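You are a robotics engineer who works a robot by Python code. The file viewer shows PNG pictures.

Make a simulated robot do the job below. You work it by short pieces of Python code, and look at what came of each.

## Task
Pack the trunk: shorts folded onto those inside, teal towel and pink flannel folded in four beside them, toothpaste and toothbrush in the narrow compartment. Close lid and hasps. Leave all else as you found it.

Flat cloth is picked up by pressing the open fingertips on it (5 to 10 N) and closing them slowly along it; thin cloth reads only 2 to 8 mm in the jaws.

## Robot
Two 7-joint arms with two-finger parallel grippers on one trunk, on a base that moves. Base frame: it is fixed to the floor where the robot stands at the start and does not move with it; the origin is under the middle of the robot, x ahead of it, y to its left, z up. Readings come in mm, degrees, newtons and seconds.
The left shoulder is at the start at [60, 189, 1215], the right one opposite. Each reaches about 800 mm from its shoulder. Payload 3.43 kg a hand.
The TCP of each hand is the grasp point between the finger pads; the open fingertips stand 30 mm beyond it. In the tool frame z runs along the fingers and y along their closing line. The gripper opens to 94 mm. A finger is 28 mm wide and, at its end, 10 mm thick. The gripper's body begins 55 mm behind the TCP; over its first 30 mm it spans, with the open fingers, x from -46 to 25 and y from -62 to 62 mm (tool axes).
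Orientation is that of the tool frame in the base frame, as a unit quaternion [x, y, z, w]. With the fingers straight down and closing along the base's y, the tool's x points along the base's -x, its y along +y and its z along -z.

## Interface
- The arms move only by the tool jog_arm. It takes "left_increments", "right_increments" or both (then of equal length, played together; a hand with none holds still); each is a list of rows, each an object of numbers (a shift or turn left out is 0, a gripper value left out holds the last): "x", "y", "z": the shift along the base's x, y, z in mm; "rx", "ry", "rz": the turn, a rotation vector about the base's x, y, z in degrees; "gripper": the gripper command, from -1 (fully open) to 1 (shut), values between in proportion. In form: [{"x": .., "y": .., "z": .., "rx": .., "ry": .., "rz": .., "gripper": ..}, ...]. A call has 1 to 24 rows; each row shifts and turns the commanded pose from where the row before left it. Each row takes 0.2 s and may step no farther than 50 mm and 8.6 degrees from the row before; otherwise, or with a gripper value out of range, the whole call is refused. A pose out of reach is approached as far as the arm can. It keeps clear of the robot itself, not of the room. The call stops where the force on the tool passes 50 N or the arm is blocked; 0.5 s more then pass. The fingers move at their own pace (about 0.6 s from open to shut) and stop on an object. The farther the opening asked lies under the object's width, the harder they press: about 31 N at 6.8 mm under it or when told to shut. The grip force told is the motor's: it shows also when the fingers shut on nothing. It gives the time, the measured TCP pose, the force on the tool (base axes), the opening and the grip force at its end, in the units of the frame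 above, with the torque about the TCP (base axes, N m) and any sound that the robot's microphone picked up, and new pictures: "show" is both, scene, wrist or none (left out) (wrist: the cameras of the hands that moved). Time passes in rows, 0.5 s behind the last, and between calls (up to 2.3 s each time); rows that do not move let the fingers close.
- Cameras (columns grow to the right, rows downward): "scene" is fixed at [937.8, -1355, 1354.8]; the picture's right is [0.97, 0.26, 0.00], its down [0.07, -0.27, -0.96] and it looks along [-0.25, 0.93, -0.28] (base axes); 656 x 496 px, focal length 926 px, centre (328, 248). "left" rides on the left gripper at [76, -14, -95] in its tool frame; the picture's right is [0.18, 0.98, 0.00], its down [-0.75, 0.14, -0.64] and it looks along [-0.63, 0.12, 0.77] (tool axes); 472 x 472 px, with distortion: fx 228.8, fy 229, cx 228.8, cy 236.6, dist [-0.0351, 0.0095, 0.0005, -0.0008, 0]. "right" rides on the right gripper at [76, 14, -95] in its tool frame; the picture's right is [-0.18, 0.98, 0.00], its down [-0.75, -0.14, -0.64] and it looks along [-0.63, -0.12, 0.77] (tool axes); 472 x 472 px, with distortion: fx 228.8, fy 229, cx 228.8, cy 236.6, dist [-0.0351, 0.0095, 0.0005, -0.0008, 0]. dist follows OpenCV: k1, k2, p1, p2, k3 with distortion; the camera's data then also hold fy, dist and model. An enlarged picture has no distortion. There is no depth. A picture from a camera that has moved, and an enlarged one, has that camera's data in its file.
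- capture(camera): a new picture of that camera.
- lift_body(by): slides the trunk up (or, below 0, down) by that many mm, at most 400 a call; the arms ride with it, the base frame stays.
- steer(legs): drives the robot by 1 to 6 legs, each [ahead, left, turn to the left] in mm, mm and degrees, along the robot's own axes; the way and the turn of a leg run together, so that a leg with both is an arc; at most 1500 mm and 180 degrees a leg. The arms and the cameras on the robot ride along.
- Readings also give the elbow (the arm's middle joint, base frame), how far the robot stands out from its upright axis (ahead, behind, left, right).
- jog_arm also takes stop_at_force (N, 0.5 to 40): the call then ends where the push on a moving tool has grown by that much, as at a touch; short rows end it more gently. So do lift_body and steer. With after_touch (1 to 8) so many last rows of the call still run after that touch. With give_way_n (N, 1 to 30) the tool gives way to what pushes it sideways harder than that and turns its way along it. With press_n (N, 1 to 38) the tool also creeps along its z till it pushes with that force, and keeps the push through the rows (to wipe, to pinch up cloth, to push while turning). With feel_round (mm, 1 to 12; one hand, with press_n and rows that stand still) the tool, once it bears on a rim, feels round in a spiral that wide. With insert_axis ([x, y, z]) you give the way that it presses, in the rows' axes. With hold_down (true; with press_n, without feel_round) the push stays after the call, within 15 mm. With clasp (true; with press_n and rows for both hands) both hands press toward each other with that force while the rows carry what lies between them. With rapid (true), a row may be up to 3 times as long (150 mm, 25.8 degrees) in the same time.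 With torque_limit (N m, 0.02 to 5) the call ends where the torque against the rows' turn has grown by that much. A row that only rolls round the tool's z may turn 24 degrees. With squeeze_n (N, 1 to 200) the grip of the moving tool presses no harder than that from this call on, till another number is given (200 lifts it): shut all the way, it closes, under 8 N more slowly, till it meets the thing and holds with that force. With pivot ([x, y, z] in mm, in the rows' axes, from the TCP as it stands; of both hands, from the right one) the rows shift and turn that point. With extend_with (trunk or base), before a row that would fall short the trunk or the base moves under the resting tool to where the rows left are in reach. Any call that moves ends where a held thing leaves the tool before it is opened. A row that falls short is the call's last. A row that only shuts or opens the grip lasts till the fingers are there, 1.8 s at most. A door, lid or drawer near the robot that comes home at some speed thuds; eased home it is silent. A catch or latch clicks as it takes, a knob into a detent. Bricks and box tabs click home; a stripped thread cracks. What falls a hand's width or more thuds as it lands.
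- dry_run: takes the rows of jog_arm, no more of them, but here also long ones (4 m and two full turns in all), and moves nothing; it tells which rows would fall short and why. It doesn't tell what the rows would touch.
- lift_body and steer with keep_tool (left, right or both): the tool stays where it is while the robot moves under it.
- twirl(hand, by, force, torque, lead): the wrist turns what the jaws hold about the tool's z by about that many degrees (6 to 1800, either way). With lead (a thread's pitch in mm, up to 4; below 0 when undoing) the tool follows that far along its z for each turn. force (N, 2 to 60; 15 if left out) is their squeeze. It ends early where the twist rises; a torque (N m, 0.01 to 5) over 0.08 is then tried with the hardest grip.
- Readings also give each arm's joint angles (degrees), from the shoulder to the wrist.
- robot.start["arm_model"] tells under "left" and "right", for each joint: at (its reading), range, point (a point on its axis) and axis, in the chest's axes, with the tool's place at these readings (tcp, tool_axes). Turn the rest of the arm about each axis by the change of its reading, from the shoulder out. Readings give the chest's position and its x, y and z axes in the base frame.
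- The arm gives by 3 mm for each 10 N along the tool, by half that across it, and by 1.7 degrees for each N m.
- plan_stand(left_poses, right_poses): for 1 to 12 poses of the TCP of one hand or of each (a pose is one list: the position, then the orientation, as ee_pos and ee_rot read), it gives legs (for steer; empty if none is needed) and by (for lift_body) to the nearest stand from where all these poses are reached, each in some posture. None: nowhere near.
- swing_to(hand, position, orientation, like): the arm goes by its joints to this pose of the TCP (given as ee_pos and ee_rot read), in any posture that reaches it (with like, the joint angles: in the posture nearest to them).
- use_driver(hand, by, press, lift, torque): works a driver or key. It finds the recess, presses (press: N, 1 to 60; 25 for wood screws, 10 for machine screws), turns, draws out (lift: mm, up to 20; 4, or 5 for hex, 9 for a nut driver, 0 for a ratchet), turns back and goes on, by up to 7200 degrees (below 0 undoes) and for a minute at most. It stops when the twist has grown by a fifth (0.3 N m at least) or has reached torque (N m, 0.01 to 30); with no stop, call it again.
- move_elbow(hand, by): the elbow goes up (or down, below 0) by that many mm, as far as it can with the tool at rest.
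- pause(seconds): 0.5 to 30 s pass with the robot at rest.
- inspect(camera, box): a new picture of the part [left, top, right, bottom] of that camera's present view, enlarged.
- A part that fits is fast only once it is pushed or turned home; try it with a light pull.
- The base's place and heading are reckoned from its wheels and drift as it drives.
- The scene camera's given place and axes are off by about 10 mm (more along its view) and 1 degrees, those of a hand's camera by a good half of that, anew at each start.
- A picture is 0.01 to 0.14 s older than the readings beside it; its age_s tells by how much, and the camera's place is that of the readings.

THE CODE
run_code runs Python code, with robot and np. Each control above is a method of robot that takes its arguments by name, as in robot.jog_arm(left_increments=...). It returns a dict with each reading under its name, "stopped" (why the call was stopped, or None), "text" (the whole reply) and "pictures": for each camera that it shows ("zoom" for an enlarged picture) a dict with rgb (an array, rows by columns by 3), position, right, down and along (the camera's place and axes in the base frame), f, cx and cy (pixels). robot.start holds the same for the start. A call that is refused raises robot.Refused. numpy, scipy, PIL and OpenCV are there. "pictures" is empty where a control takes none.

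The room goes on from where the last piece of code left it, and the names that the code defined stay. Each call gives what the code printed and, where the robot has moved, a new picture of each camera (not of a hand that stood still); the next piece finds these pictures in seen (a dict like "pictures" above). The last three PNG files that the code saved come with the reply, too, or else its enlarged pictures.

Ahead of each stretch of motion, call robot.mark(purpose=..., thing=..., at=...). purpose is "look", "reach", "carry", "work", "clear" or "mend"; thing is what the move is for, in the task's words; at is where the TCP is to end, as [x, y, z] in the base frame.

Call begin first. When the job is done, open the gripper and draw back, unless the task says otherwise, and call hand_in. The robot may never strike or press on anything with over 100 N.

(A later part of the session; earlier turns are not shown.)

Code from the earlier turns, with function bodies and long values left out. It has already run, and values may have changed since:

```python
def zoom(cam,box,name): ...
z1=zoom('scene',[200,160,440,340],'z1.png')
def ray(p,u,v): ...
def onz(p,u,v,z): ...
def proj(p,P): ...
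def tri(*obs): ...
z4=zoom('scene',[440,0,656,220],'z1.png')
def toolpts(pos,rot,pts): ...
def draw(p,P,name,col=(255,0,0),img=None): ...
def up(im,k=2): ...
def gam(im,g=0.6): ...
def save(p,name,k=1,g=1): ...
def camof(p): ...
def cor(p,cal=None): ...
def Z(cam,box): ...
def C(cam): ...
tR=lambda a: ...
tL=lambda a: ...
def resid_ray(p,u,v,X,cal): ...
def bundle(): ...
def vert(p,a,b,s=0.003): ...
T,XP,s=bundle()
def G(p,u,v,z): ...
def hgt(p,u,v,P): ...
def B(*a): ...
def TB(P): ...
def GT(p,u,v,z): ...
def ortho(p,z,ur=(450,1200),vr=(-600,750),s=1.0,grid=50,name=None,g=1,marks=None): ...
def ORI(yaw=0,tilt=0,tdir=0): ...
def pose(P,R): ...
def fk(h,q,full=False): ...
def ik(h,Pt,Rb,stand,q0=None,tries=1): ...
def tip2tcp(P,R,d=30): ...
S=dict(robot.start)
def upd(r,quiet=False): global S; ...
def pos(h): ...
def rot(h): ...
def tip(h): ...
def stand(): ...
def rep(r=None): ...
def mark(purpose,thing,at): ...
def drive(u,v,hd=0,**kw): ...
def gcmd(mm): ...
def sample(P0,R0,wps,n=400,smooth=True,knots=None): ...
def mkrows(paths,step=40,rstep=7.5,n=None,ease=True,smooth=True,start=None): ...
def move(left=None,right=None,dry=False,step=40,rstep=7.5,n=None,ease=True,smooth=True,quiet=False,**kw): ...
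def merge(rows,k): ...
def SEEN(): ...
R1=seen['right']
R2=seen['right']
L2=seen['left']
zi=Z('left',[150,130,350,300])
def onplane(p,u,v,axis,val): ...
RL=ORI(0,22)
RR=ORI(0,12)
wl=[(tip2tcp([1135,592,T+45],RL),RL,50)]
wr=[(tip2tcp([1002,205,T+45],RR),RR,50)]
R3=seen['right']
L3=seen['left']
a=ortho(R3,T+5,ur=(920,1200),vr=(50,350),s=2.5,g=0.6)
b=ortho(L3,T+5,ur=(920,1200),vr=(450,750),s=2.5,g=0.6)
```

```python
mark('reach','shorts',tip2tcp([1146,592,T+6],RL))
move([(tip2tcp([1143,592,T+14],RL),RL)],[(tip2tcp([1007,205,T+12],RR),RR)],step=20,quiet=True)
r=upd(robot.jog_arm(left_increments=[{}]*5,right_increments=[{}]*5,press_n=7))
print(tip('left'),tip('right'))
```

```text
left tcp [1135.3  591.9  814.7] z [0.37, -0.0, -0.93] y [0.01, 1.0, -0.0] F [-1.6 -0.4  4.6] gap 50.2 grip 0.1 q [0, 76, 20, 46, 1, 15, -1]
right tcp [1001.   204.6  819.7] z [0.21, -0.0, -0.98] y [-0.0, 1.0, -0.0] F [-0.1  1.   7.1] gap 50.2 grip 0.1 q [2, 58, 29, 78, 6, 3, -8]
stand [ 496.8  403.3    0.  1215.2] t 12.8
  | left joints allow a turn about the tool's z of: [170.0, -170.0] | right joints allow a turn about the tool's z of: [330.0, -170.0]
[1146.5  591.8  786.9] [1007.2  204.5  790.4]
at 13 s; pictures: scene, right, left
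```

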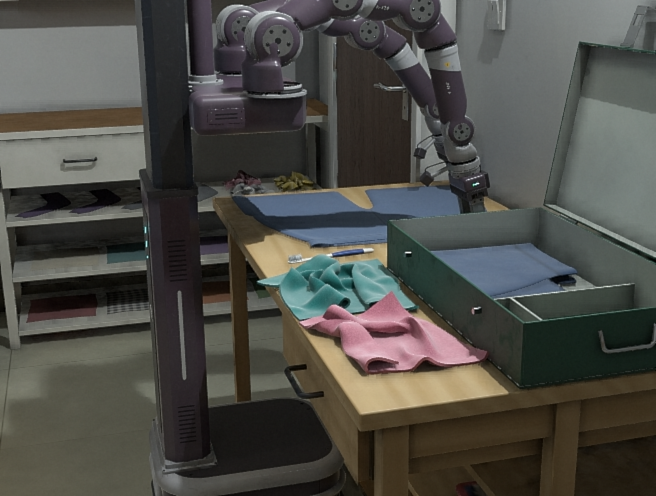

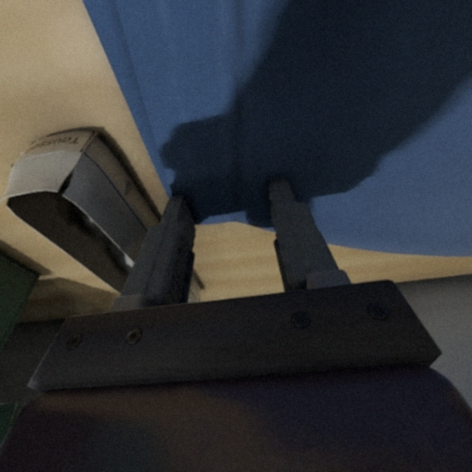

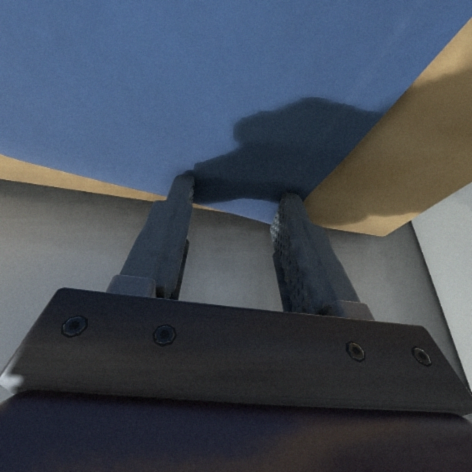

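```python
def pinchrows(g0,shift=(0,0,0),pre=2,post=2,stepmm=7):
    n=max(2,int(round((g0-13)/stepmm)))
    gs=list(np.linspace(g0,13,n+1)[1:])+[0]
    rows=[{} for _ in range(pre)];prev=g0
    for g in gs:
        d=B(np.array(shift,float)*(prev-g)/g0);prev=g
        rows.append({'x':float(d[0]),'y':float(d[1]),'z':float(d[2]),'gripper':gcmd(g)})
    return rows+[{} for _ in range(post)]
mark('reach','shorts',pos('left')+[0,-22,0])
r=upd(robot.jog_arm(left_increments=pinchrows(50,(-2,-22,0)),right_increments=pinchrows(50,(2,22,0)),press_n=7))
print(tip('left'),tip('right'))
```

```text
left tcp [1135.1  569.6  814.3] z [0.38, -0.0, -0.92] y [0.0, 1.0, -0.0] F [-0.2  1.   7.7] gap 4.0 grip 30.6 q [-3, 76, 20, 47, -4, 14, 6]
right tcp [1003.9  225.5  819.9] z [0.21, 0.0, -0.98] y [-0.0, 1.0, 0.0] F [-0.  -1.3  6.2] gap 10.9 grip 29.1 q [-1, 59, 27, 79, -5, 3, 6]
stand [ 496.8  403.3    0.  1215.1] t 15.2
  | left joints allow a turn about the tool's z of: [170.0, -160.0] | right joints allow a turn about the tool's z of: [170.0, -330.0]
[1146.5  569.6  786.6] [1010.2  225.5  790.6]
at 15 s; pictures: scene, right, left
```

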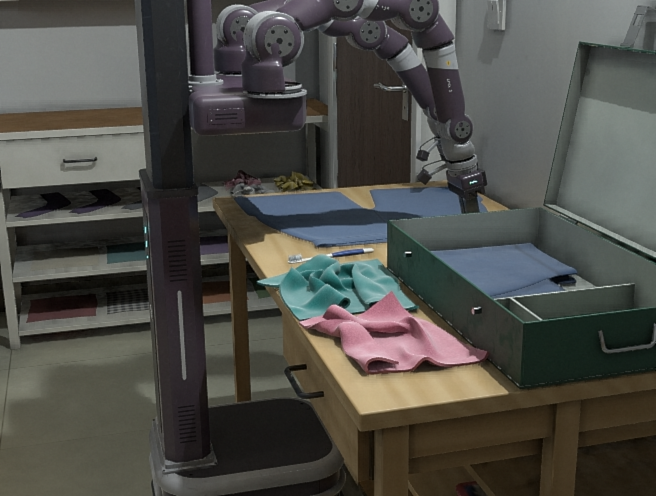

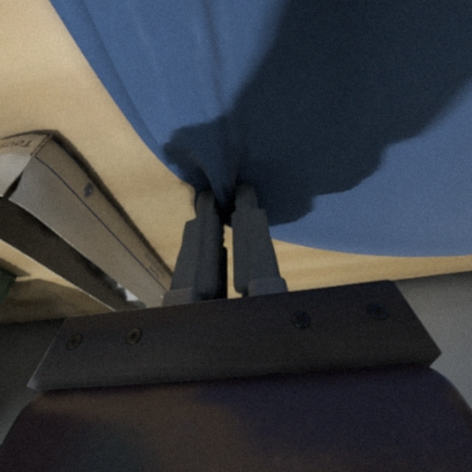

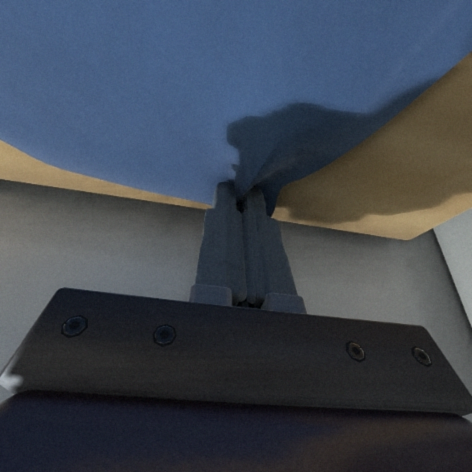

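```python
print(ik('left',tip2tcp([578,610,T+25],RL),RL,(267,403,0,1215)),ik('right',tip2tcp([667,250,T+25],RR),RR,(267,403,0,1215)))
wl=[(tip2tcp(p,RL),RL) for p in([1125,571,T+60],[1075,575,T+135],[1010,580,T+185])]
wr=[(tip2tcp(p,RR),RR) for p in([1002,226,T+38],[980,228,T+70],[950,232,T+95])]
move(wl,wr,dry=True,step=28)
mark('work','shorts',tip2tcp([578,610,T+25],RL))
move(wl,wr,step=28)
if min(S['left_finger_gap'],S['right_finger_gap'])>1.5:
    drive(267,410,0)
```

```text
(np.float64(0.0), array([  7.,  34.,  67., 102.,  -4., -44.,  -4.])) (np.float64(0.0), array([ -7.,  41.,  47.,  93.,   7., -13.,   0.]))
dry 10 rows: every row is in reach
left tcp [997.5 579.8 988.7] z [0.37, -0.0, -0.93] y [-0.0, 1.0, -0.0] F [-0.1 -0.2 -0.8] gap 4.0 grip 31.8 q [-2, 22, 37, 95, -13, 4, 15]
right tcp [943.4 233.5 900.1] z [0.2, 0.0, -0.98] y [0.0, 1.0, 0.0] F [ 0.3  0.8 -0.7] gap 10.6 grip 28.7 q [-3, 30, 46, 90, -10, 3, 12]
stand [ 496.8  403.3    0.  1212.3] t 17.7
  | left joints allow a turn about the tool's z of: [330.0, -160.0] | right joints allow a turn about the tool's z of: [160.0, -330.0]
left tcp [768.6 585.6 988. ] z [0.37, -0.0, -0.93] y [-0.0, 1.0, -0.0] F [ 0.   0.4 -0.6] gap 4.0 grip 31.1 q [-2, 22, 37, 95, -13, 4, 16]
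right tcp [713.3 239.5 899.9] z [0.2, 0.0, -0.98] y [0.01, 1.0, 0.0] F [ 0.5  1.3 -0.9] gap 10.6 grip 28.8 q [-3, 29, 47, 89, -10, 3, 13]
stand [ 268.9  408.9   -0.1 1212.2] t 20.2
at 20 s; pictures: scene, right, left
```

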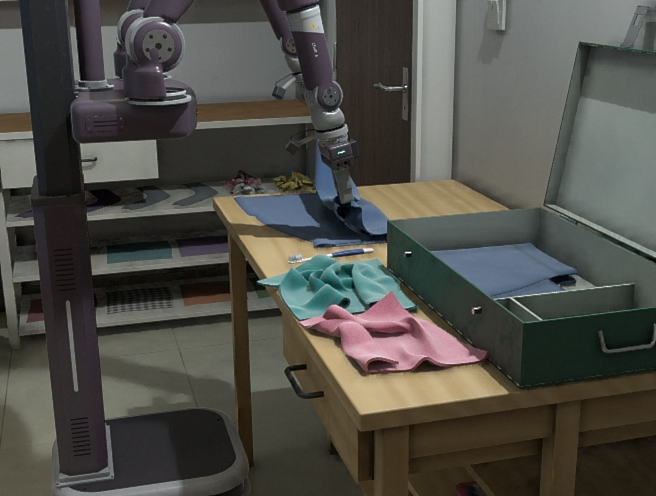

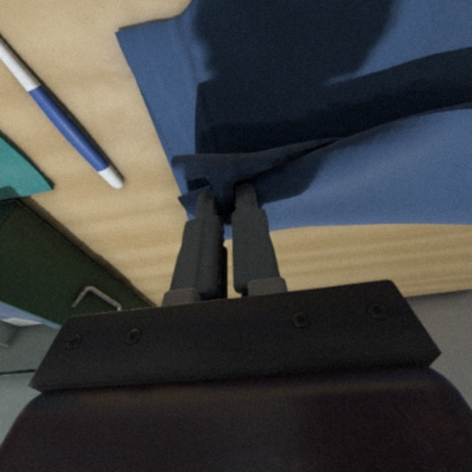

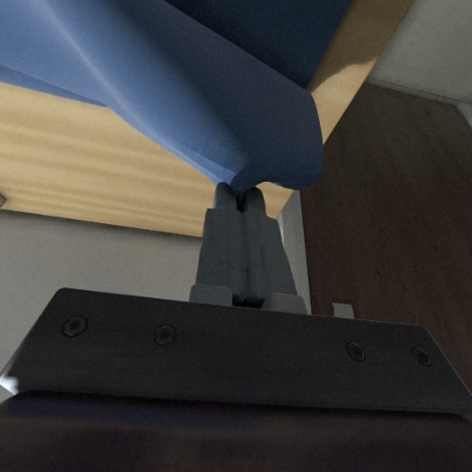

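```python
SEEN();R4=seen['right'];L4=seen['left']
zj=Z('scene',[220,110,420,262]);save(zj,'z1.png',2,0.8)
a=ortho(R4,T+5,ur=(500,1000),vr=(50,550),s=1.4,g=0.6)
b=ortho(L4,T+5,ur=(500,1000),vr=(250,750),s=1.4,g=0.6)
save(np.hstack([b,a]),'z2.png')
```

```text
at 20 s; pictures: z1.png, z2.png
```

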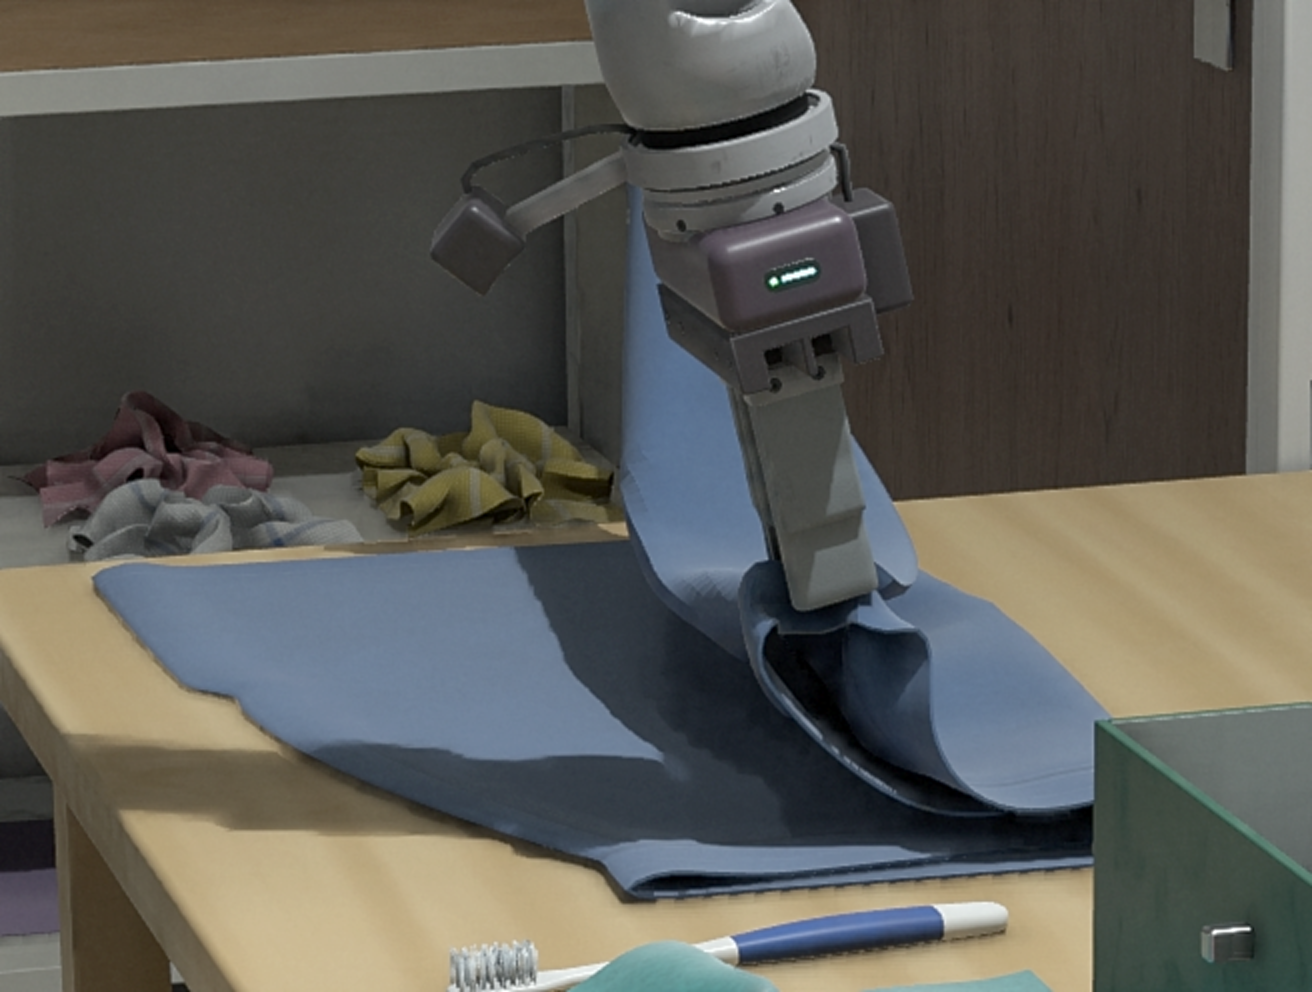

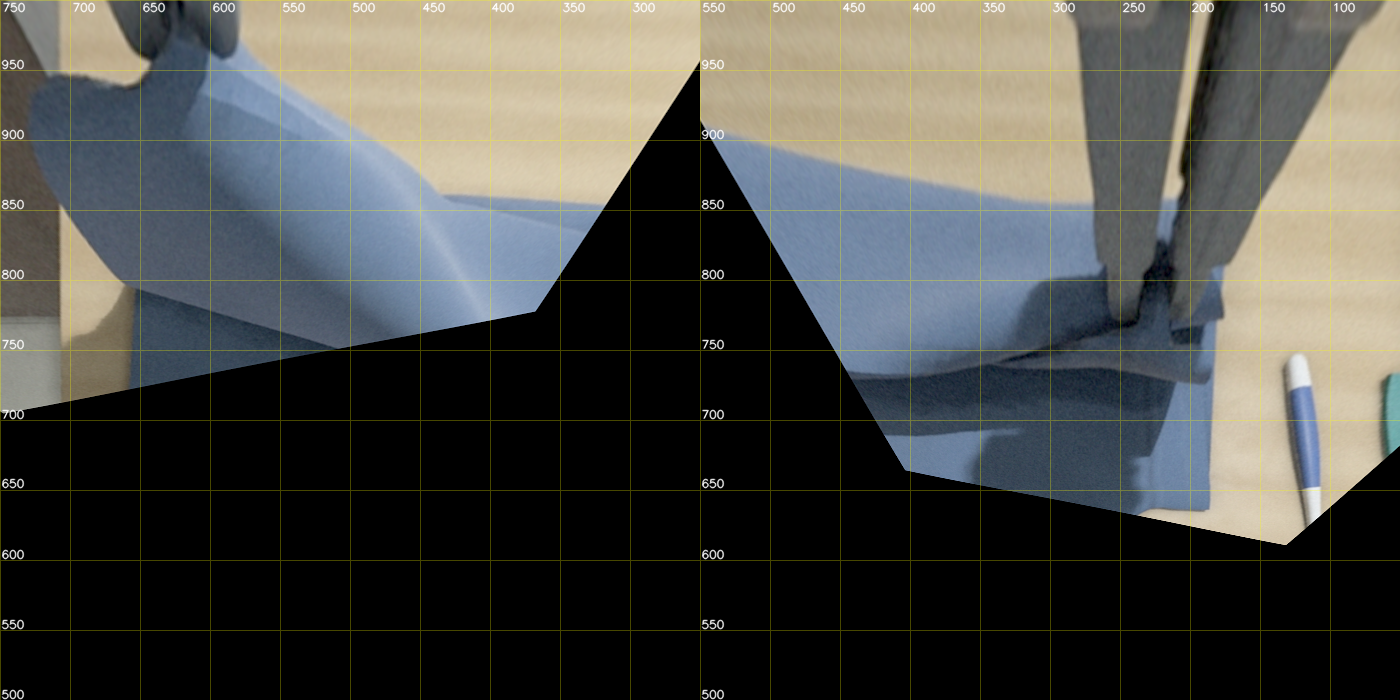

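```python
wl=[(tip2tcp(p,RL),RL) for p in([690,597,T+145],[620,609,T+78],[586,616,T+28])]
wr=[(tip2tcp(p,RR),RR) for p in([698,242,T+75],[678,244,T+50],[664,245,T+30])]
move(wl,wr,dry=True,step=28)
move(wl,wr,step=28)
zj=Z('scene',[210,130,400,274]);save(zj,'z1.png',2,0.8)
```

```text
dry 11 rows: every row is in reach
left tcp [574.3 615.3 835.5] z [0.37, 0.0, -0.93] y [0.0, 1.0, 0.0] F [0.8 0.  0.2] gap 4.0 grip 31.2 q [5, 18, 83, 93, -3, -36, -2]
right tcp [656.8 244.8 838.4] z [0.21, -0.0, -0.98] y [0.0, 1.0, -0.0] F [ 0.2  0.8 -0.4] gap 10.6 grip 29.1 q [-4, 14, 89, 63, -31, 2, 36]
stand [ 269.   408.8   -0.1 1208. ] t 23.4
  | left joints allow a turn about the tool's z of: [170.0, -170.0] | right joints allow a turn about the tool's z of: [330.0, -340.0]
at 23 s; pictures: scene, right, left, z1.png
```

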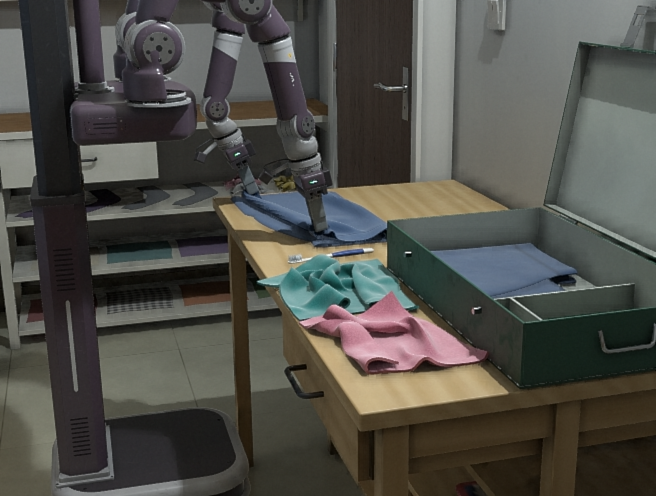

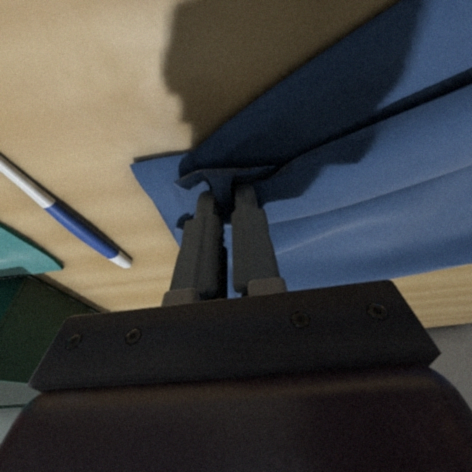

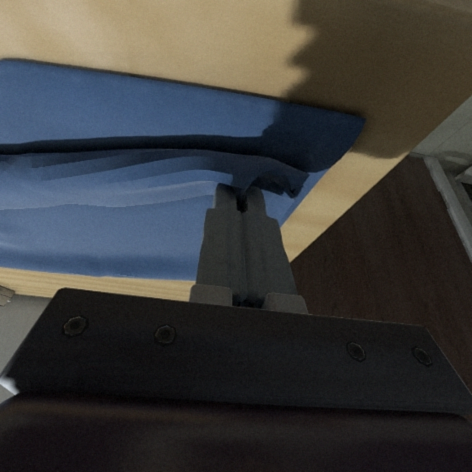

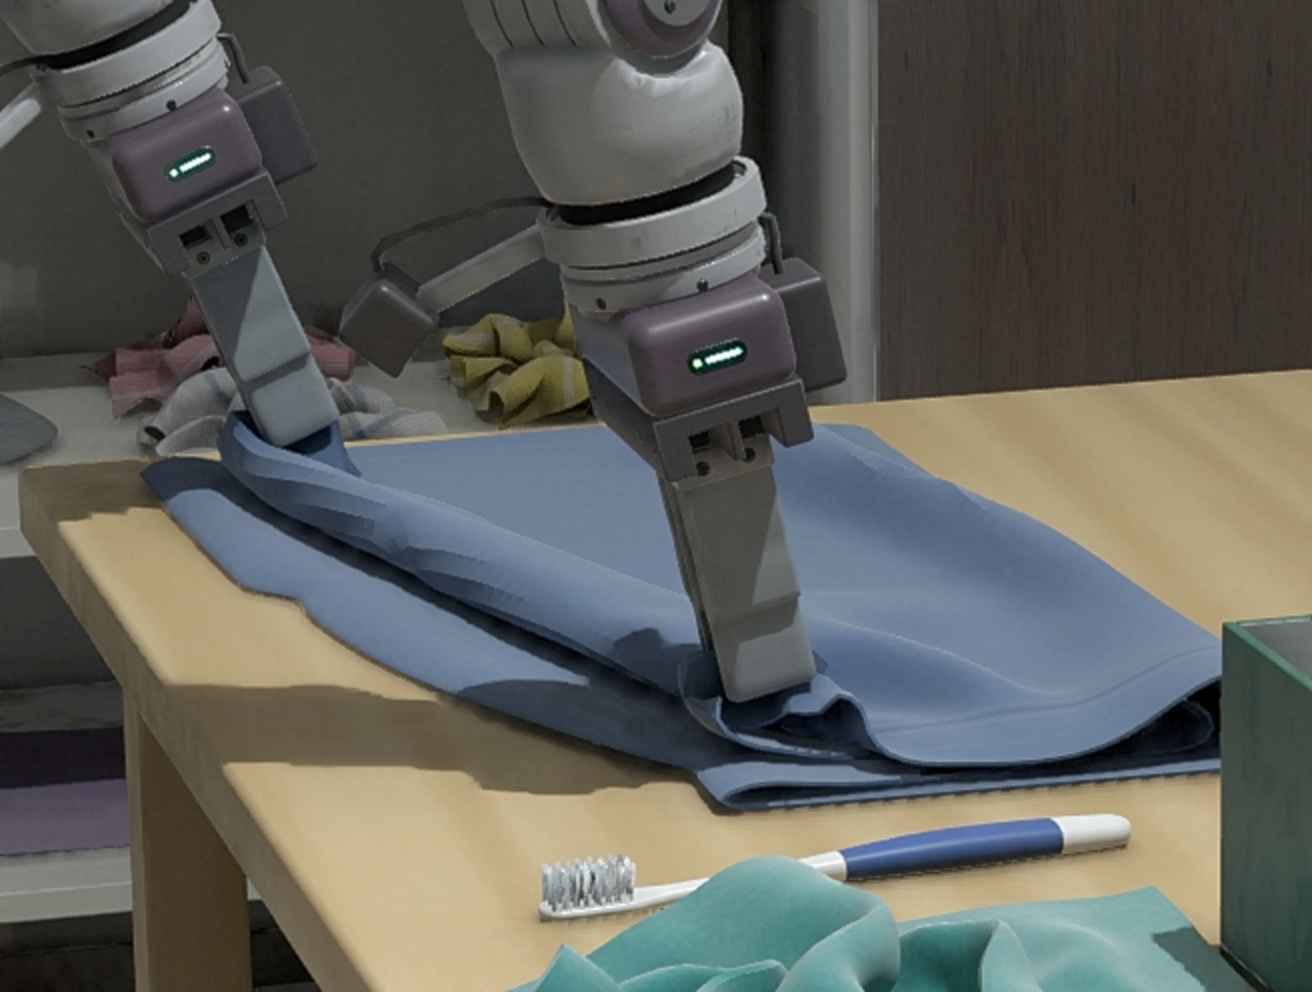

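```python
R38=ORI(0,36)
wl=[(tip2tcp([572,622,T+28],R38),R38)];wr=[(tip2tcp([648,238,T+30],R38),R38)]
r=move(wl,wr,dry=True)
if 'every row' in r['text']:
    move(wl,wr,rstep=6)
    mark('clear','shorts',[600,620,T+230])
    move([(tip2tcp([568,632,T+28],R38),R38,45)],[(tip2tcp([644,226,T+30],R38),R38,45)],n=3,quiet=True)
    Rv=ORI(0,0)
    move([(tip2tcp([555,632,T+75],ORI(0,28)),ORI(0,28)),([585,590,T+230],Rv,70)],[(tip2tcp([630,226,T+75],ORI(0,28)),ORI(0,28)),([620,260,T+230],Rv,70)])
    zj=Z('scene',[210,130,400,274]);save(zj,'z1.png',2,0.8)
```

```text
dry 5 rows: left hand would fall short: row 3, 4 (row 3: the arm would meet the robot's body; short by 3.0 mm and 2.0 degrees; the last pose is in reach with the trunk moved by 50.0 mm; with extend_with the robot looks for a place from which the rows are in reach)
right hand would fall short: row 2, 3, 4 (row 2: joint 3, 5 at its end (1 is at the shoulder); short by 3.0 mm and 2.0 degrees; another posture of the arm reaches the last pose; with extend_with the robot looks for a place from which the rows are in reach)
at 23 s; pictures: scene
```

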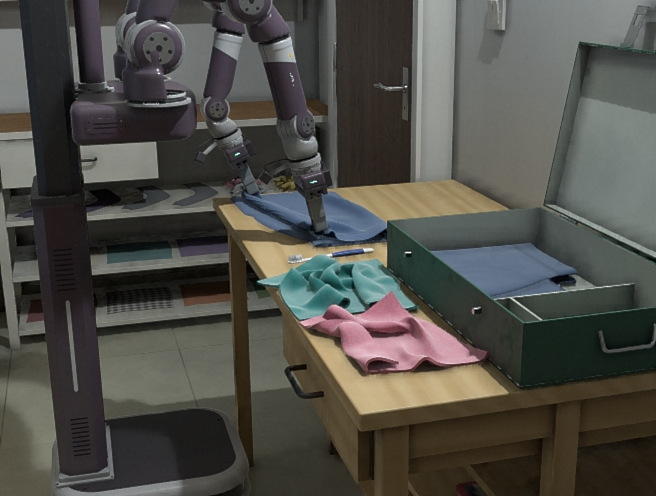

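```python
for tl,tr in((30,20),(28,16),(26,12)):
    A,Bq=ORI(0,tl),ORI(0,tr)
    move([(tip2tcp([572,622,T+28],A),A)],[(tip2tcp([648,238,T+30],Bq),Bq)],dry=True)
print(S['right_elbow'],TB(S['right_elbow']))
```

```text
dry 2 rows: left hand would fall short: row 2 (row 2: the arm would meet the robot's body; short by 6.0 mm and 3.0 degrees; the last pose is in reach with the trunk moved by 50.0 mm; with extend_with the robot looks for a place from which the rows are in reach)
dry 1 rows: left hand would fall short: row 1 (row 1: the arm would meet the robot's body; short by 3.0 mm and 1.0 degrees; the last pose is in reach with the trunk moved by 50.0 mm; with extend_with the robot looks for a place from which the rows are in reach)
dry 1 rows: every row is in reach
[333.0, 456.0, 1293.1] [ 512.3  237.4 1293.1]
at 23 s; pictures: scene
```

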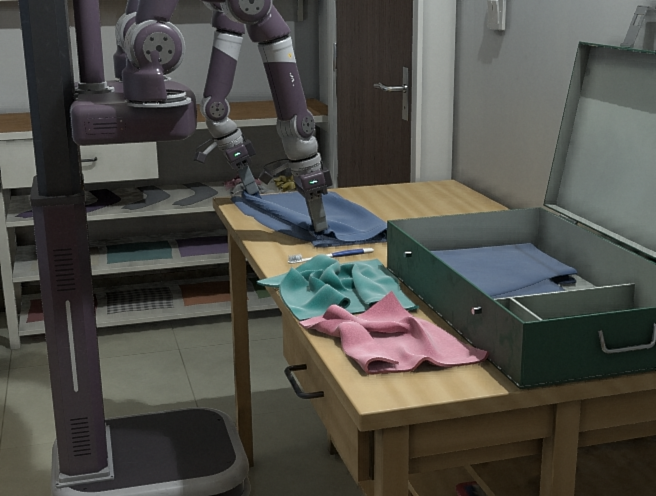

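```python
A,Bq=ORI(0,24),ORI(0,18)
move([(tip2tcp([572,622,T+28],A),A)],[(tip2tcp([648,238,T+30],Bq),Bq)],n=3,quiet=True)
mark('clear','shorts',[585,590,T+230])
move([(tip2tcp([570,634,T+28],A),A,45)],[(tip2tcp([645,226,T+30],Bq),Bq,45)],n=3,quiet=True)
Rv=ORI(0,0)
wl=[(tip2tcp([556,634,T+65],ORI(0,15)),ORI(0,15)),([585,590,T+230],Rv,70)];wr=[(tip2tcp([630,226,T+65],ORI(0,10)),ORI(0,10)),([620,260,T+230],Rv,70)]
move(wl,wr,dry=True)
move(wl,wr)
zj=Z('scene',[210,130,400,274]);save(zj,'z1.png',2,0.8)
```

```text
dry 6 rows: right hand would fall short: row 5, 6 (row 5: the arm can't take that pose from this posture; short by 37.0 mm and 3.0 degrees; another posture of the arm reaches the last pose; with extend_with the robot looks for a place from which the rows are in reach)
left tcp [573.9 600.2 988.2] z [0.04, 0.01, -1.0] y [0.0, 1.0, 0.01] F [-0.1  0.2 -0.2] gap 70.3 grip 0.1 q [0, 4, 37, 126, -2, 10, 2]
right tcp [619.6 239.1 954. ] z [0.07, 0.0, -1.0] y [0.0, 1.0, 0.0] F [0.1 0.4 0. ] gap 69.6 grip 0.1 q [-3, 36, 3, 137, -160, 0, 164]
stand [ 268.9  408.9   -0.1 1196.2] t 29.7
  | right hand out of reach, approached as far as the arm can: row 5 (row 5: the arm can't take that pose from this posture; short by 37.0 mm and 3.0 degrees) | left joints allow a turn about the tool's z of: [170.0, -170.0] | right joints allow a turn about the tool's z of: [160.0, -340.0]
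at 30 s; pictures: scene, right, left, z1.png
```

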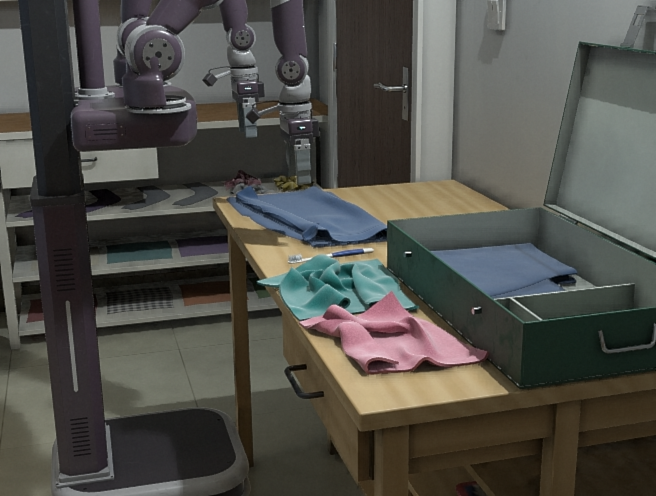

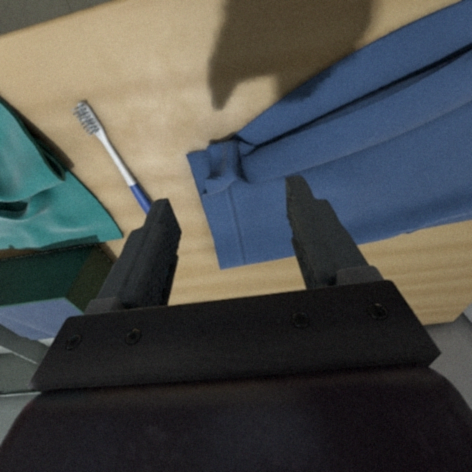

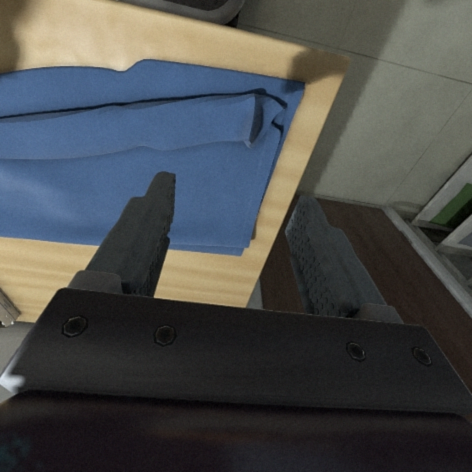

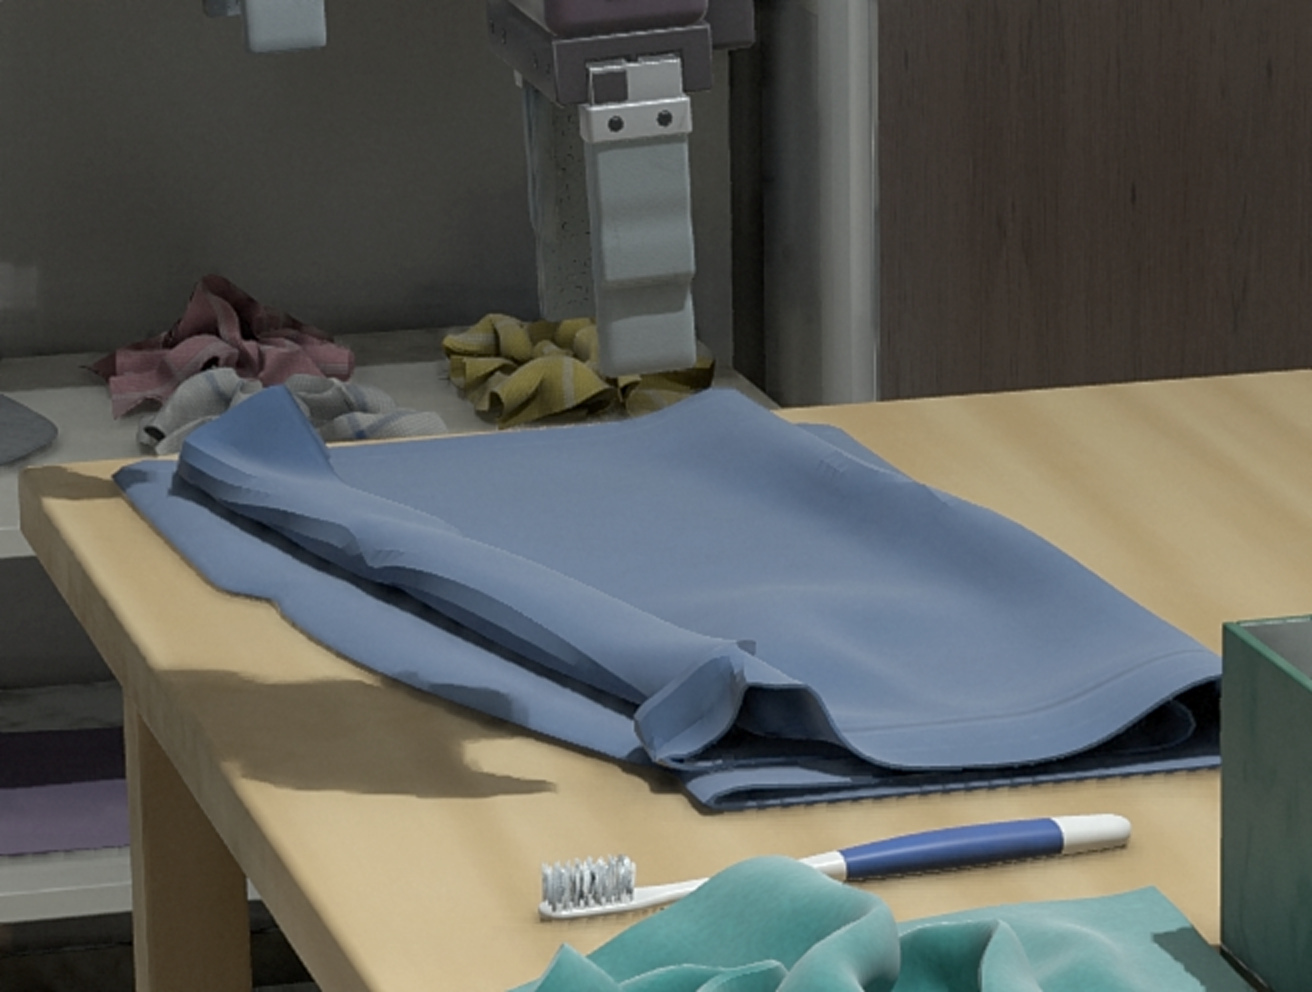

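```python
SEEN();R5=seen['right'];L5=seen['left']
a=ortho(R5,T+12,ur=(480,900),vr=(80,520),s=1.8,g=0.7)
b=ortho(L5,T+12,ur=(480,900),vr=(300,740),s=1.8,g=0.7)
save(np.hstack([b,a]),'z1.png')
zk=Z('left',[130,30,330,230]);save(zk,'z2.png',2,0.7)
zk2=Z('right',[170,70,350,250]);save(zk2,'z3.png',2,0.7)
```

```text
at 30 s; pictures: z1.png, z2.png, z3.png
```

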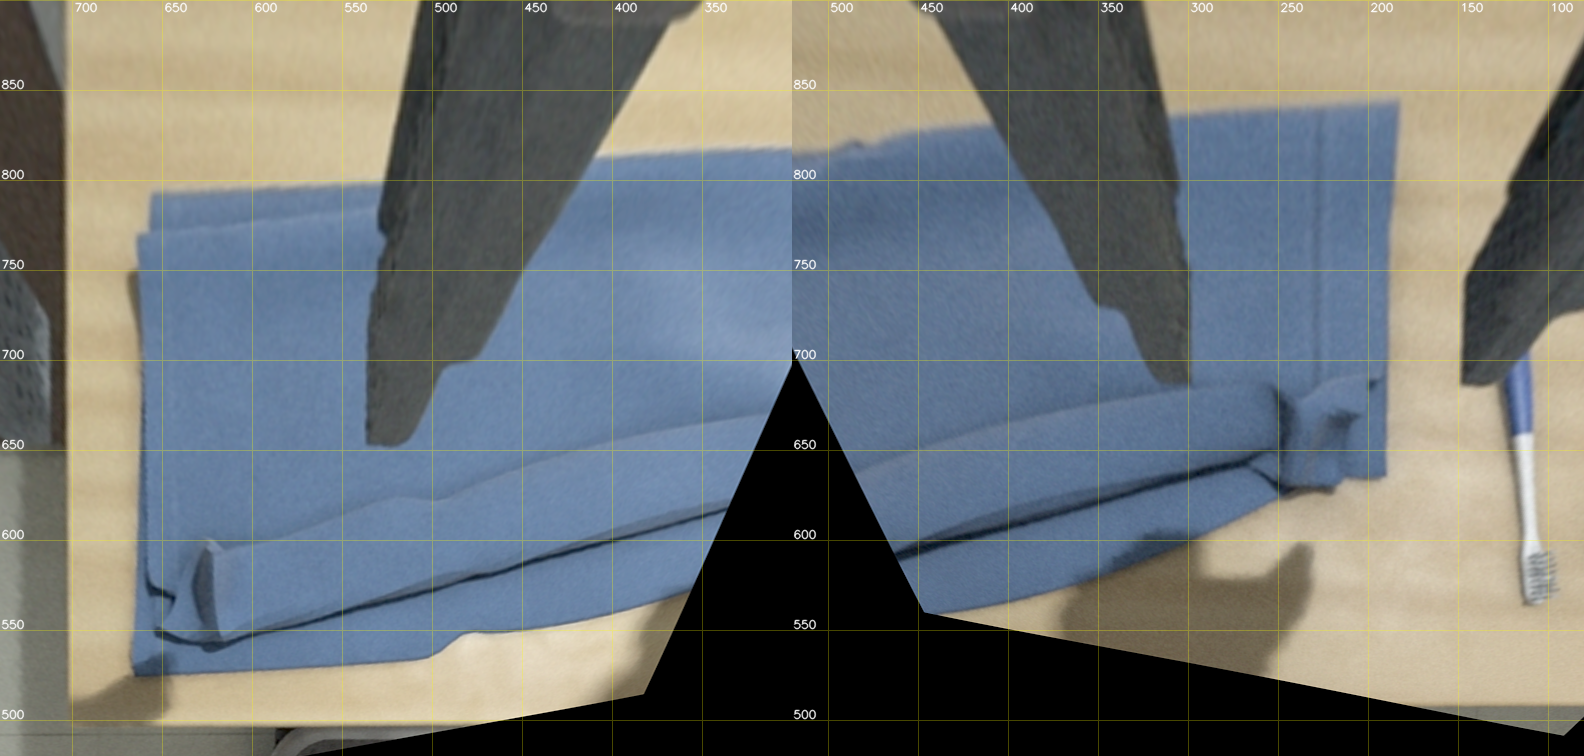

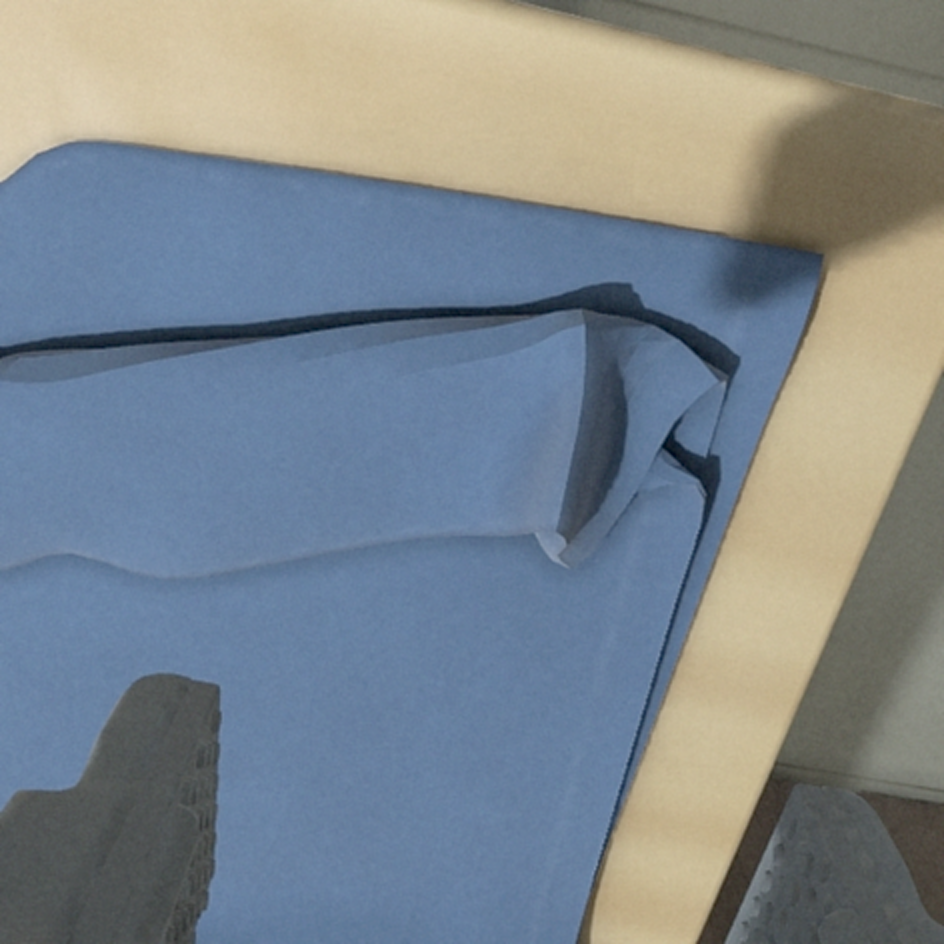

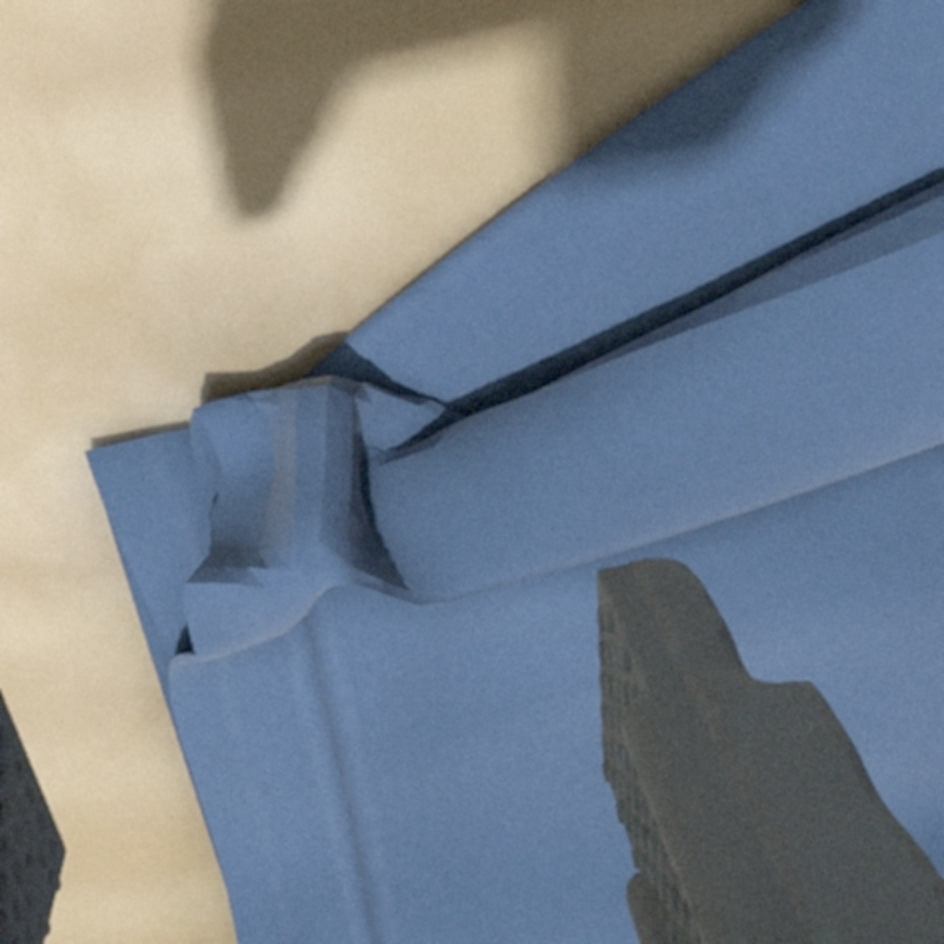

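```python
def go(left=None,right=None,**kw):
    dk={k:v for k,v in kw.items() if k in('step','rstep','n','ease','smooth')}
    import io,contextlib
    with contextlib.redirect_stdout(io.StringIO()):
        r=move(left,right,dry=True,**dk)
    if 'every row is in reach' not in r['text']:
        raise RuntimeError('not run: '+r['text'])
    r=move(left,right,**kw)
    return r
def swing(h,P,R,like=None,quiet=False):
    kw={} if like is None else {'like':[float(a) for a in like]}
    return upd(robot.swing_to(hand=h,position=[float(a) for a in B(P)],orientation=[float(a) for a in R.as_quat()],**kw),quiet)
Rs=ORI(16)
Pr=np.array([712,308,T+85]);Pl=np.array([648,570,T+85])
e,q=ik('right',Pr,Rs,stand(),q0=[10,30,30,100,0,20,0]);print(e,q)
mark('mend','shorts',Pr)
swing('right',Pr,Rs,like=q)
go([(Pl-[0,0,32],Rs,94)],[(Pr-[0,0,32],Rs,94)])
```

```text
0.0 [-13.  46.  29.  87.  -0.  19.  -3.]
left tcp [574.2 600.4 988. ] z [0.04, 0.01, -1.0] y [0.0, 1.0, 0.01] F [ 0.   0.4 -0.2] gap 70.3 grip 0.0 q [0, 4, 37, 126, -2, 11, 2]
right tcp [712.5 308.  864.6] z [-0.0, -0.0, -1.0] y [-0.27, 0.96, -0.0] F [ 0.   0.2 -0.1] gap 69.6 grip 0.1 q [-13, 66, -12, 112, 0, 14, -3]
stand [ 268.9  408.9   -0.1 1194.9] t 33.6
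left tcp [648.  569.9 832.1] z [-0.0, 0.0, -1.0] y [-0.27, 0.96, 0.0] F [ 0.7  0.6 -0.1] gap 94.1 grip 0.2 q [-6, 41, 42, 93, 0, 4, 21]
right tcp [711.4 307.8 832. ] z [-0.0, -0.0, -1.0] y [-0.27, 0.96, -0.0] F [ 0.2  0.3 -0.2] gap 93.7 grip 0.0 q [-13, 72, -11, 108, -1, 11, -3]
stand [ 268.9  408.9   -0.1 1200.8] t 35.3
  | left joints allow a turn about the tool's z of: [350.0, -310.0] | right joints allow a turn about the tool's z of: [180.0, -170.0]
at 35 s; pictures: scene, right, left
```

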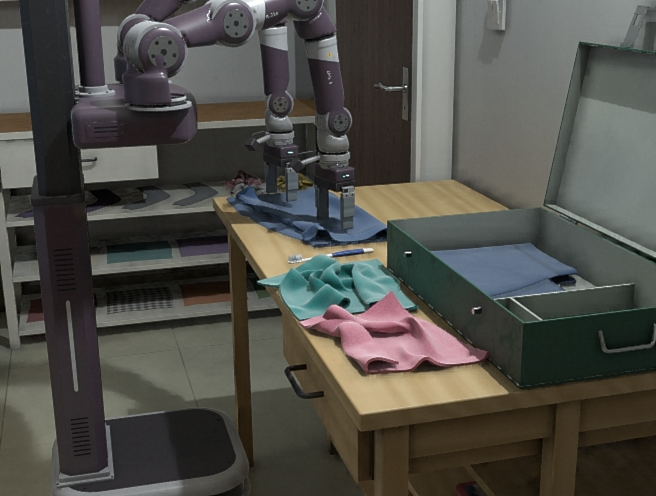

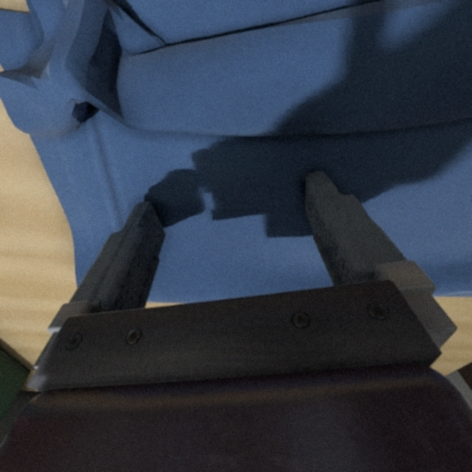

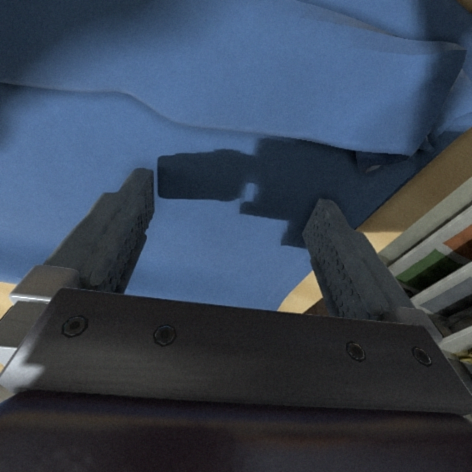

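```python
rows=[{'z':-5},{'z':-4},{},{},{},{}]
r=upd(robot.jog_arm(left_increments=rows,right_increments=rows,press_n=2.5))
print(tip('left'),tip('right'))
```

```text
left tcp [647.9 569.9 819. ] z [0.0, 0.0, -1.0] y [-0.27, 0.96, 0.0] F [-0.1  0.4 -0.1] gap 94.1 grip 0.0 q [-6, 43, 42, 91, 0, 3, 21]
right tcp [712.  308.  821.5] z [-0.0, -0.0, -1.0] y [-0.27, 0.96, -0.0] F [-0.1 -0.2  2.7] gap 93.7 grip 0.1 q [-13, 73, -10, 107, -1, 10, -3]
stand [ 268.9  408.9   -0.1 1200.8] t 36.7
  | left joints allow a turn about the tool's z of: [350.0, -310.0] | right joints allow a turn about the tool's z of: [180.0, -170.0]
[647.9 569.9 789. ] [711.9 308.  791.5]
at 37 s; pictures: scene, right, left
```

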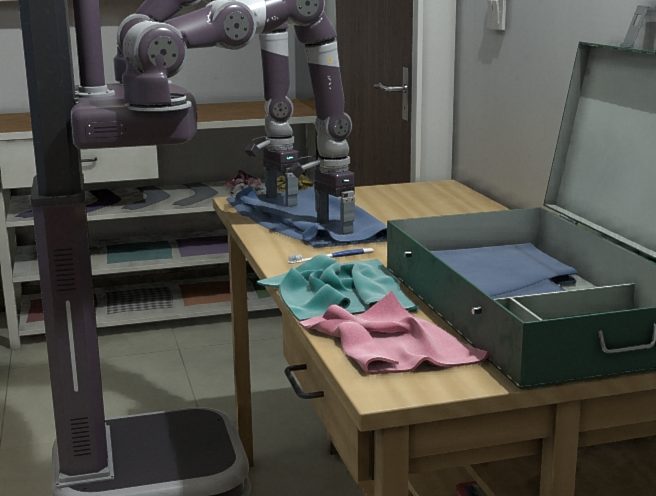

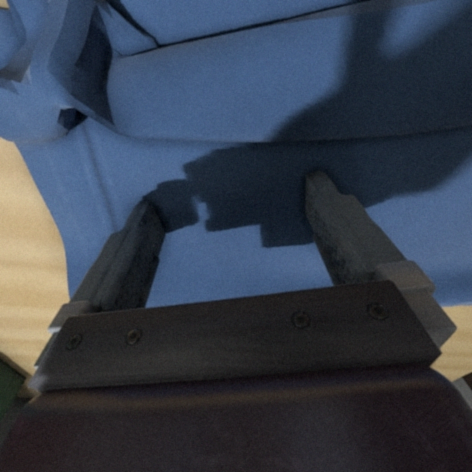

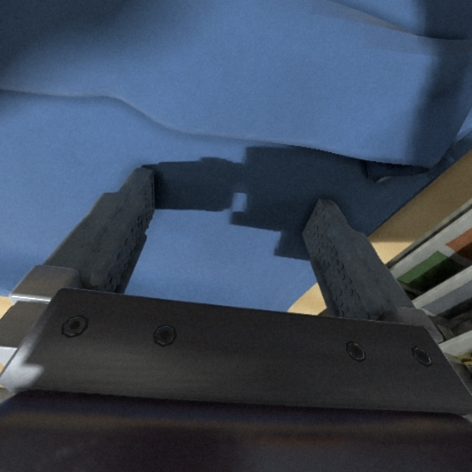

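```python
dv=np.array([-0.97,-0.2,0])
pl,pr=pos('left'),pos('right')
mark('mend','shorts',pl+dv*135+[0,0,10])
go([(pl+dv*8+[0,0,1],Rs),(pl+dv*85+[0,0,2],Rs)],[(pr+dv*8+[0,0,2.5],Rs),(pr+dv*80+[0,0,3],Rs)],step=15,smooth=False)
zj=Z('scene',[210,130,400,274]);save(zj,'z1.png',2,0.8)
```

```text
left tcp [566.1 552.6 821.2] z [0.0, -0.0, -1.0] y [-0.27, 0.96, -0.0] F [0.  0.  0.2] gap 94.1 grip 0.0 q [-12, 37, 52, 102, 0, -11, 27]
right tcp [634.  291.6 824.7] z [0.0, 0.0, -1.0] y [-0.28, 0.96, 0.0] F [ 0.4  0.7 -0.2] gap 93.7 grip 0.1 q [-13, 67, -3, 122, 0, -6, -4]
stand [ 268.9  408.9   -0.1 1203.8] t 38.5
  | left joints allow a turn about the tool's z of: [200.0, -140.0] | right joints allow a turn about the tool's z of: [170.0, -170.0]
at 39 s; pictures: scene, right, left, z1.png
```

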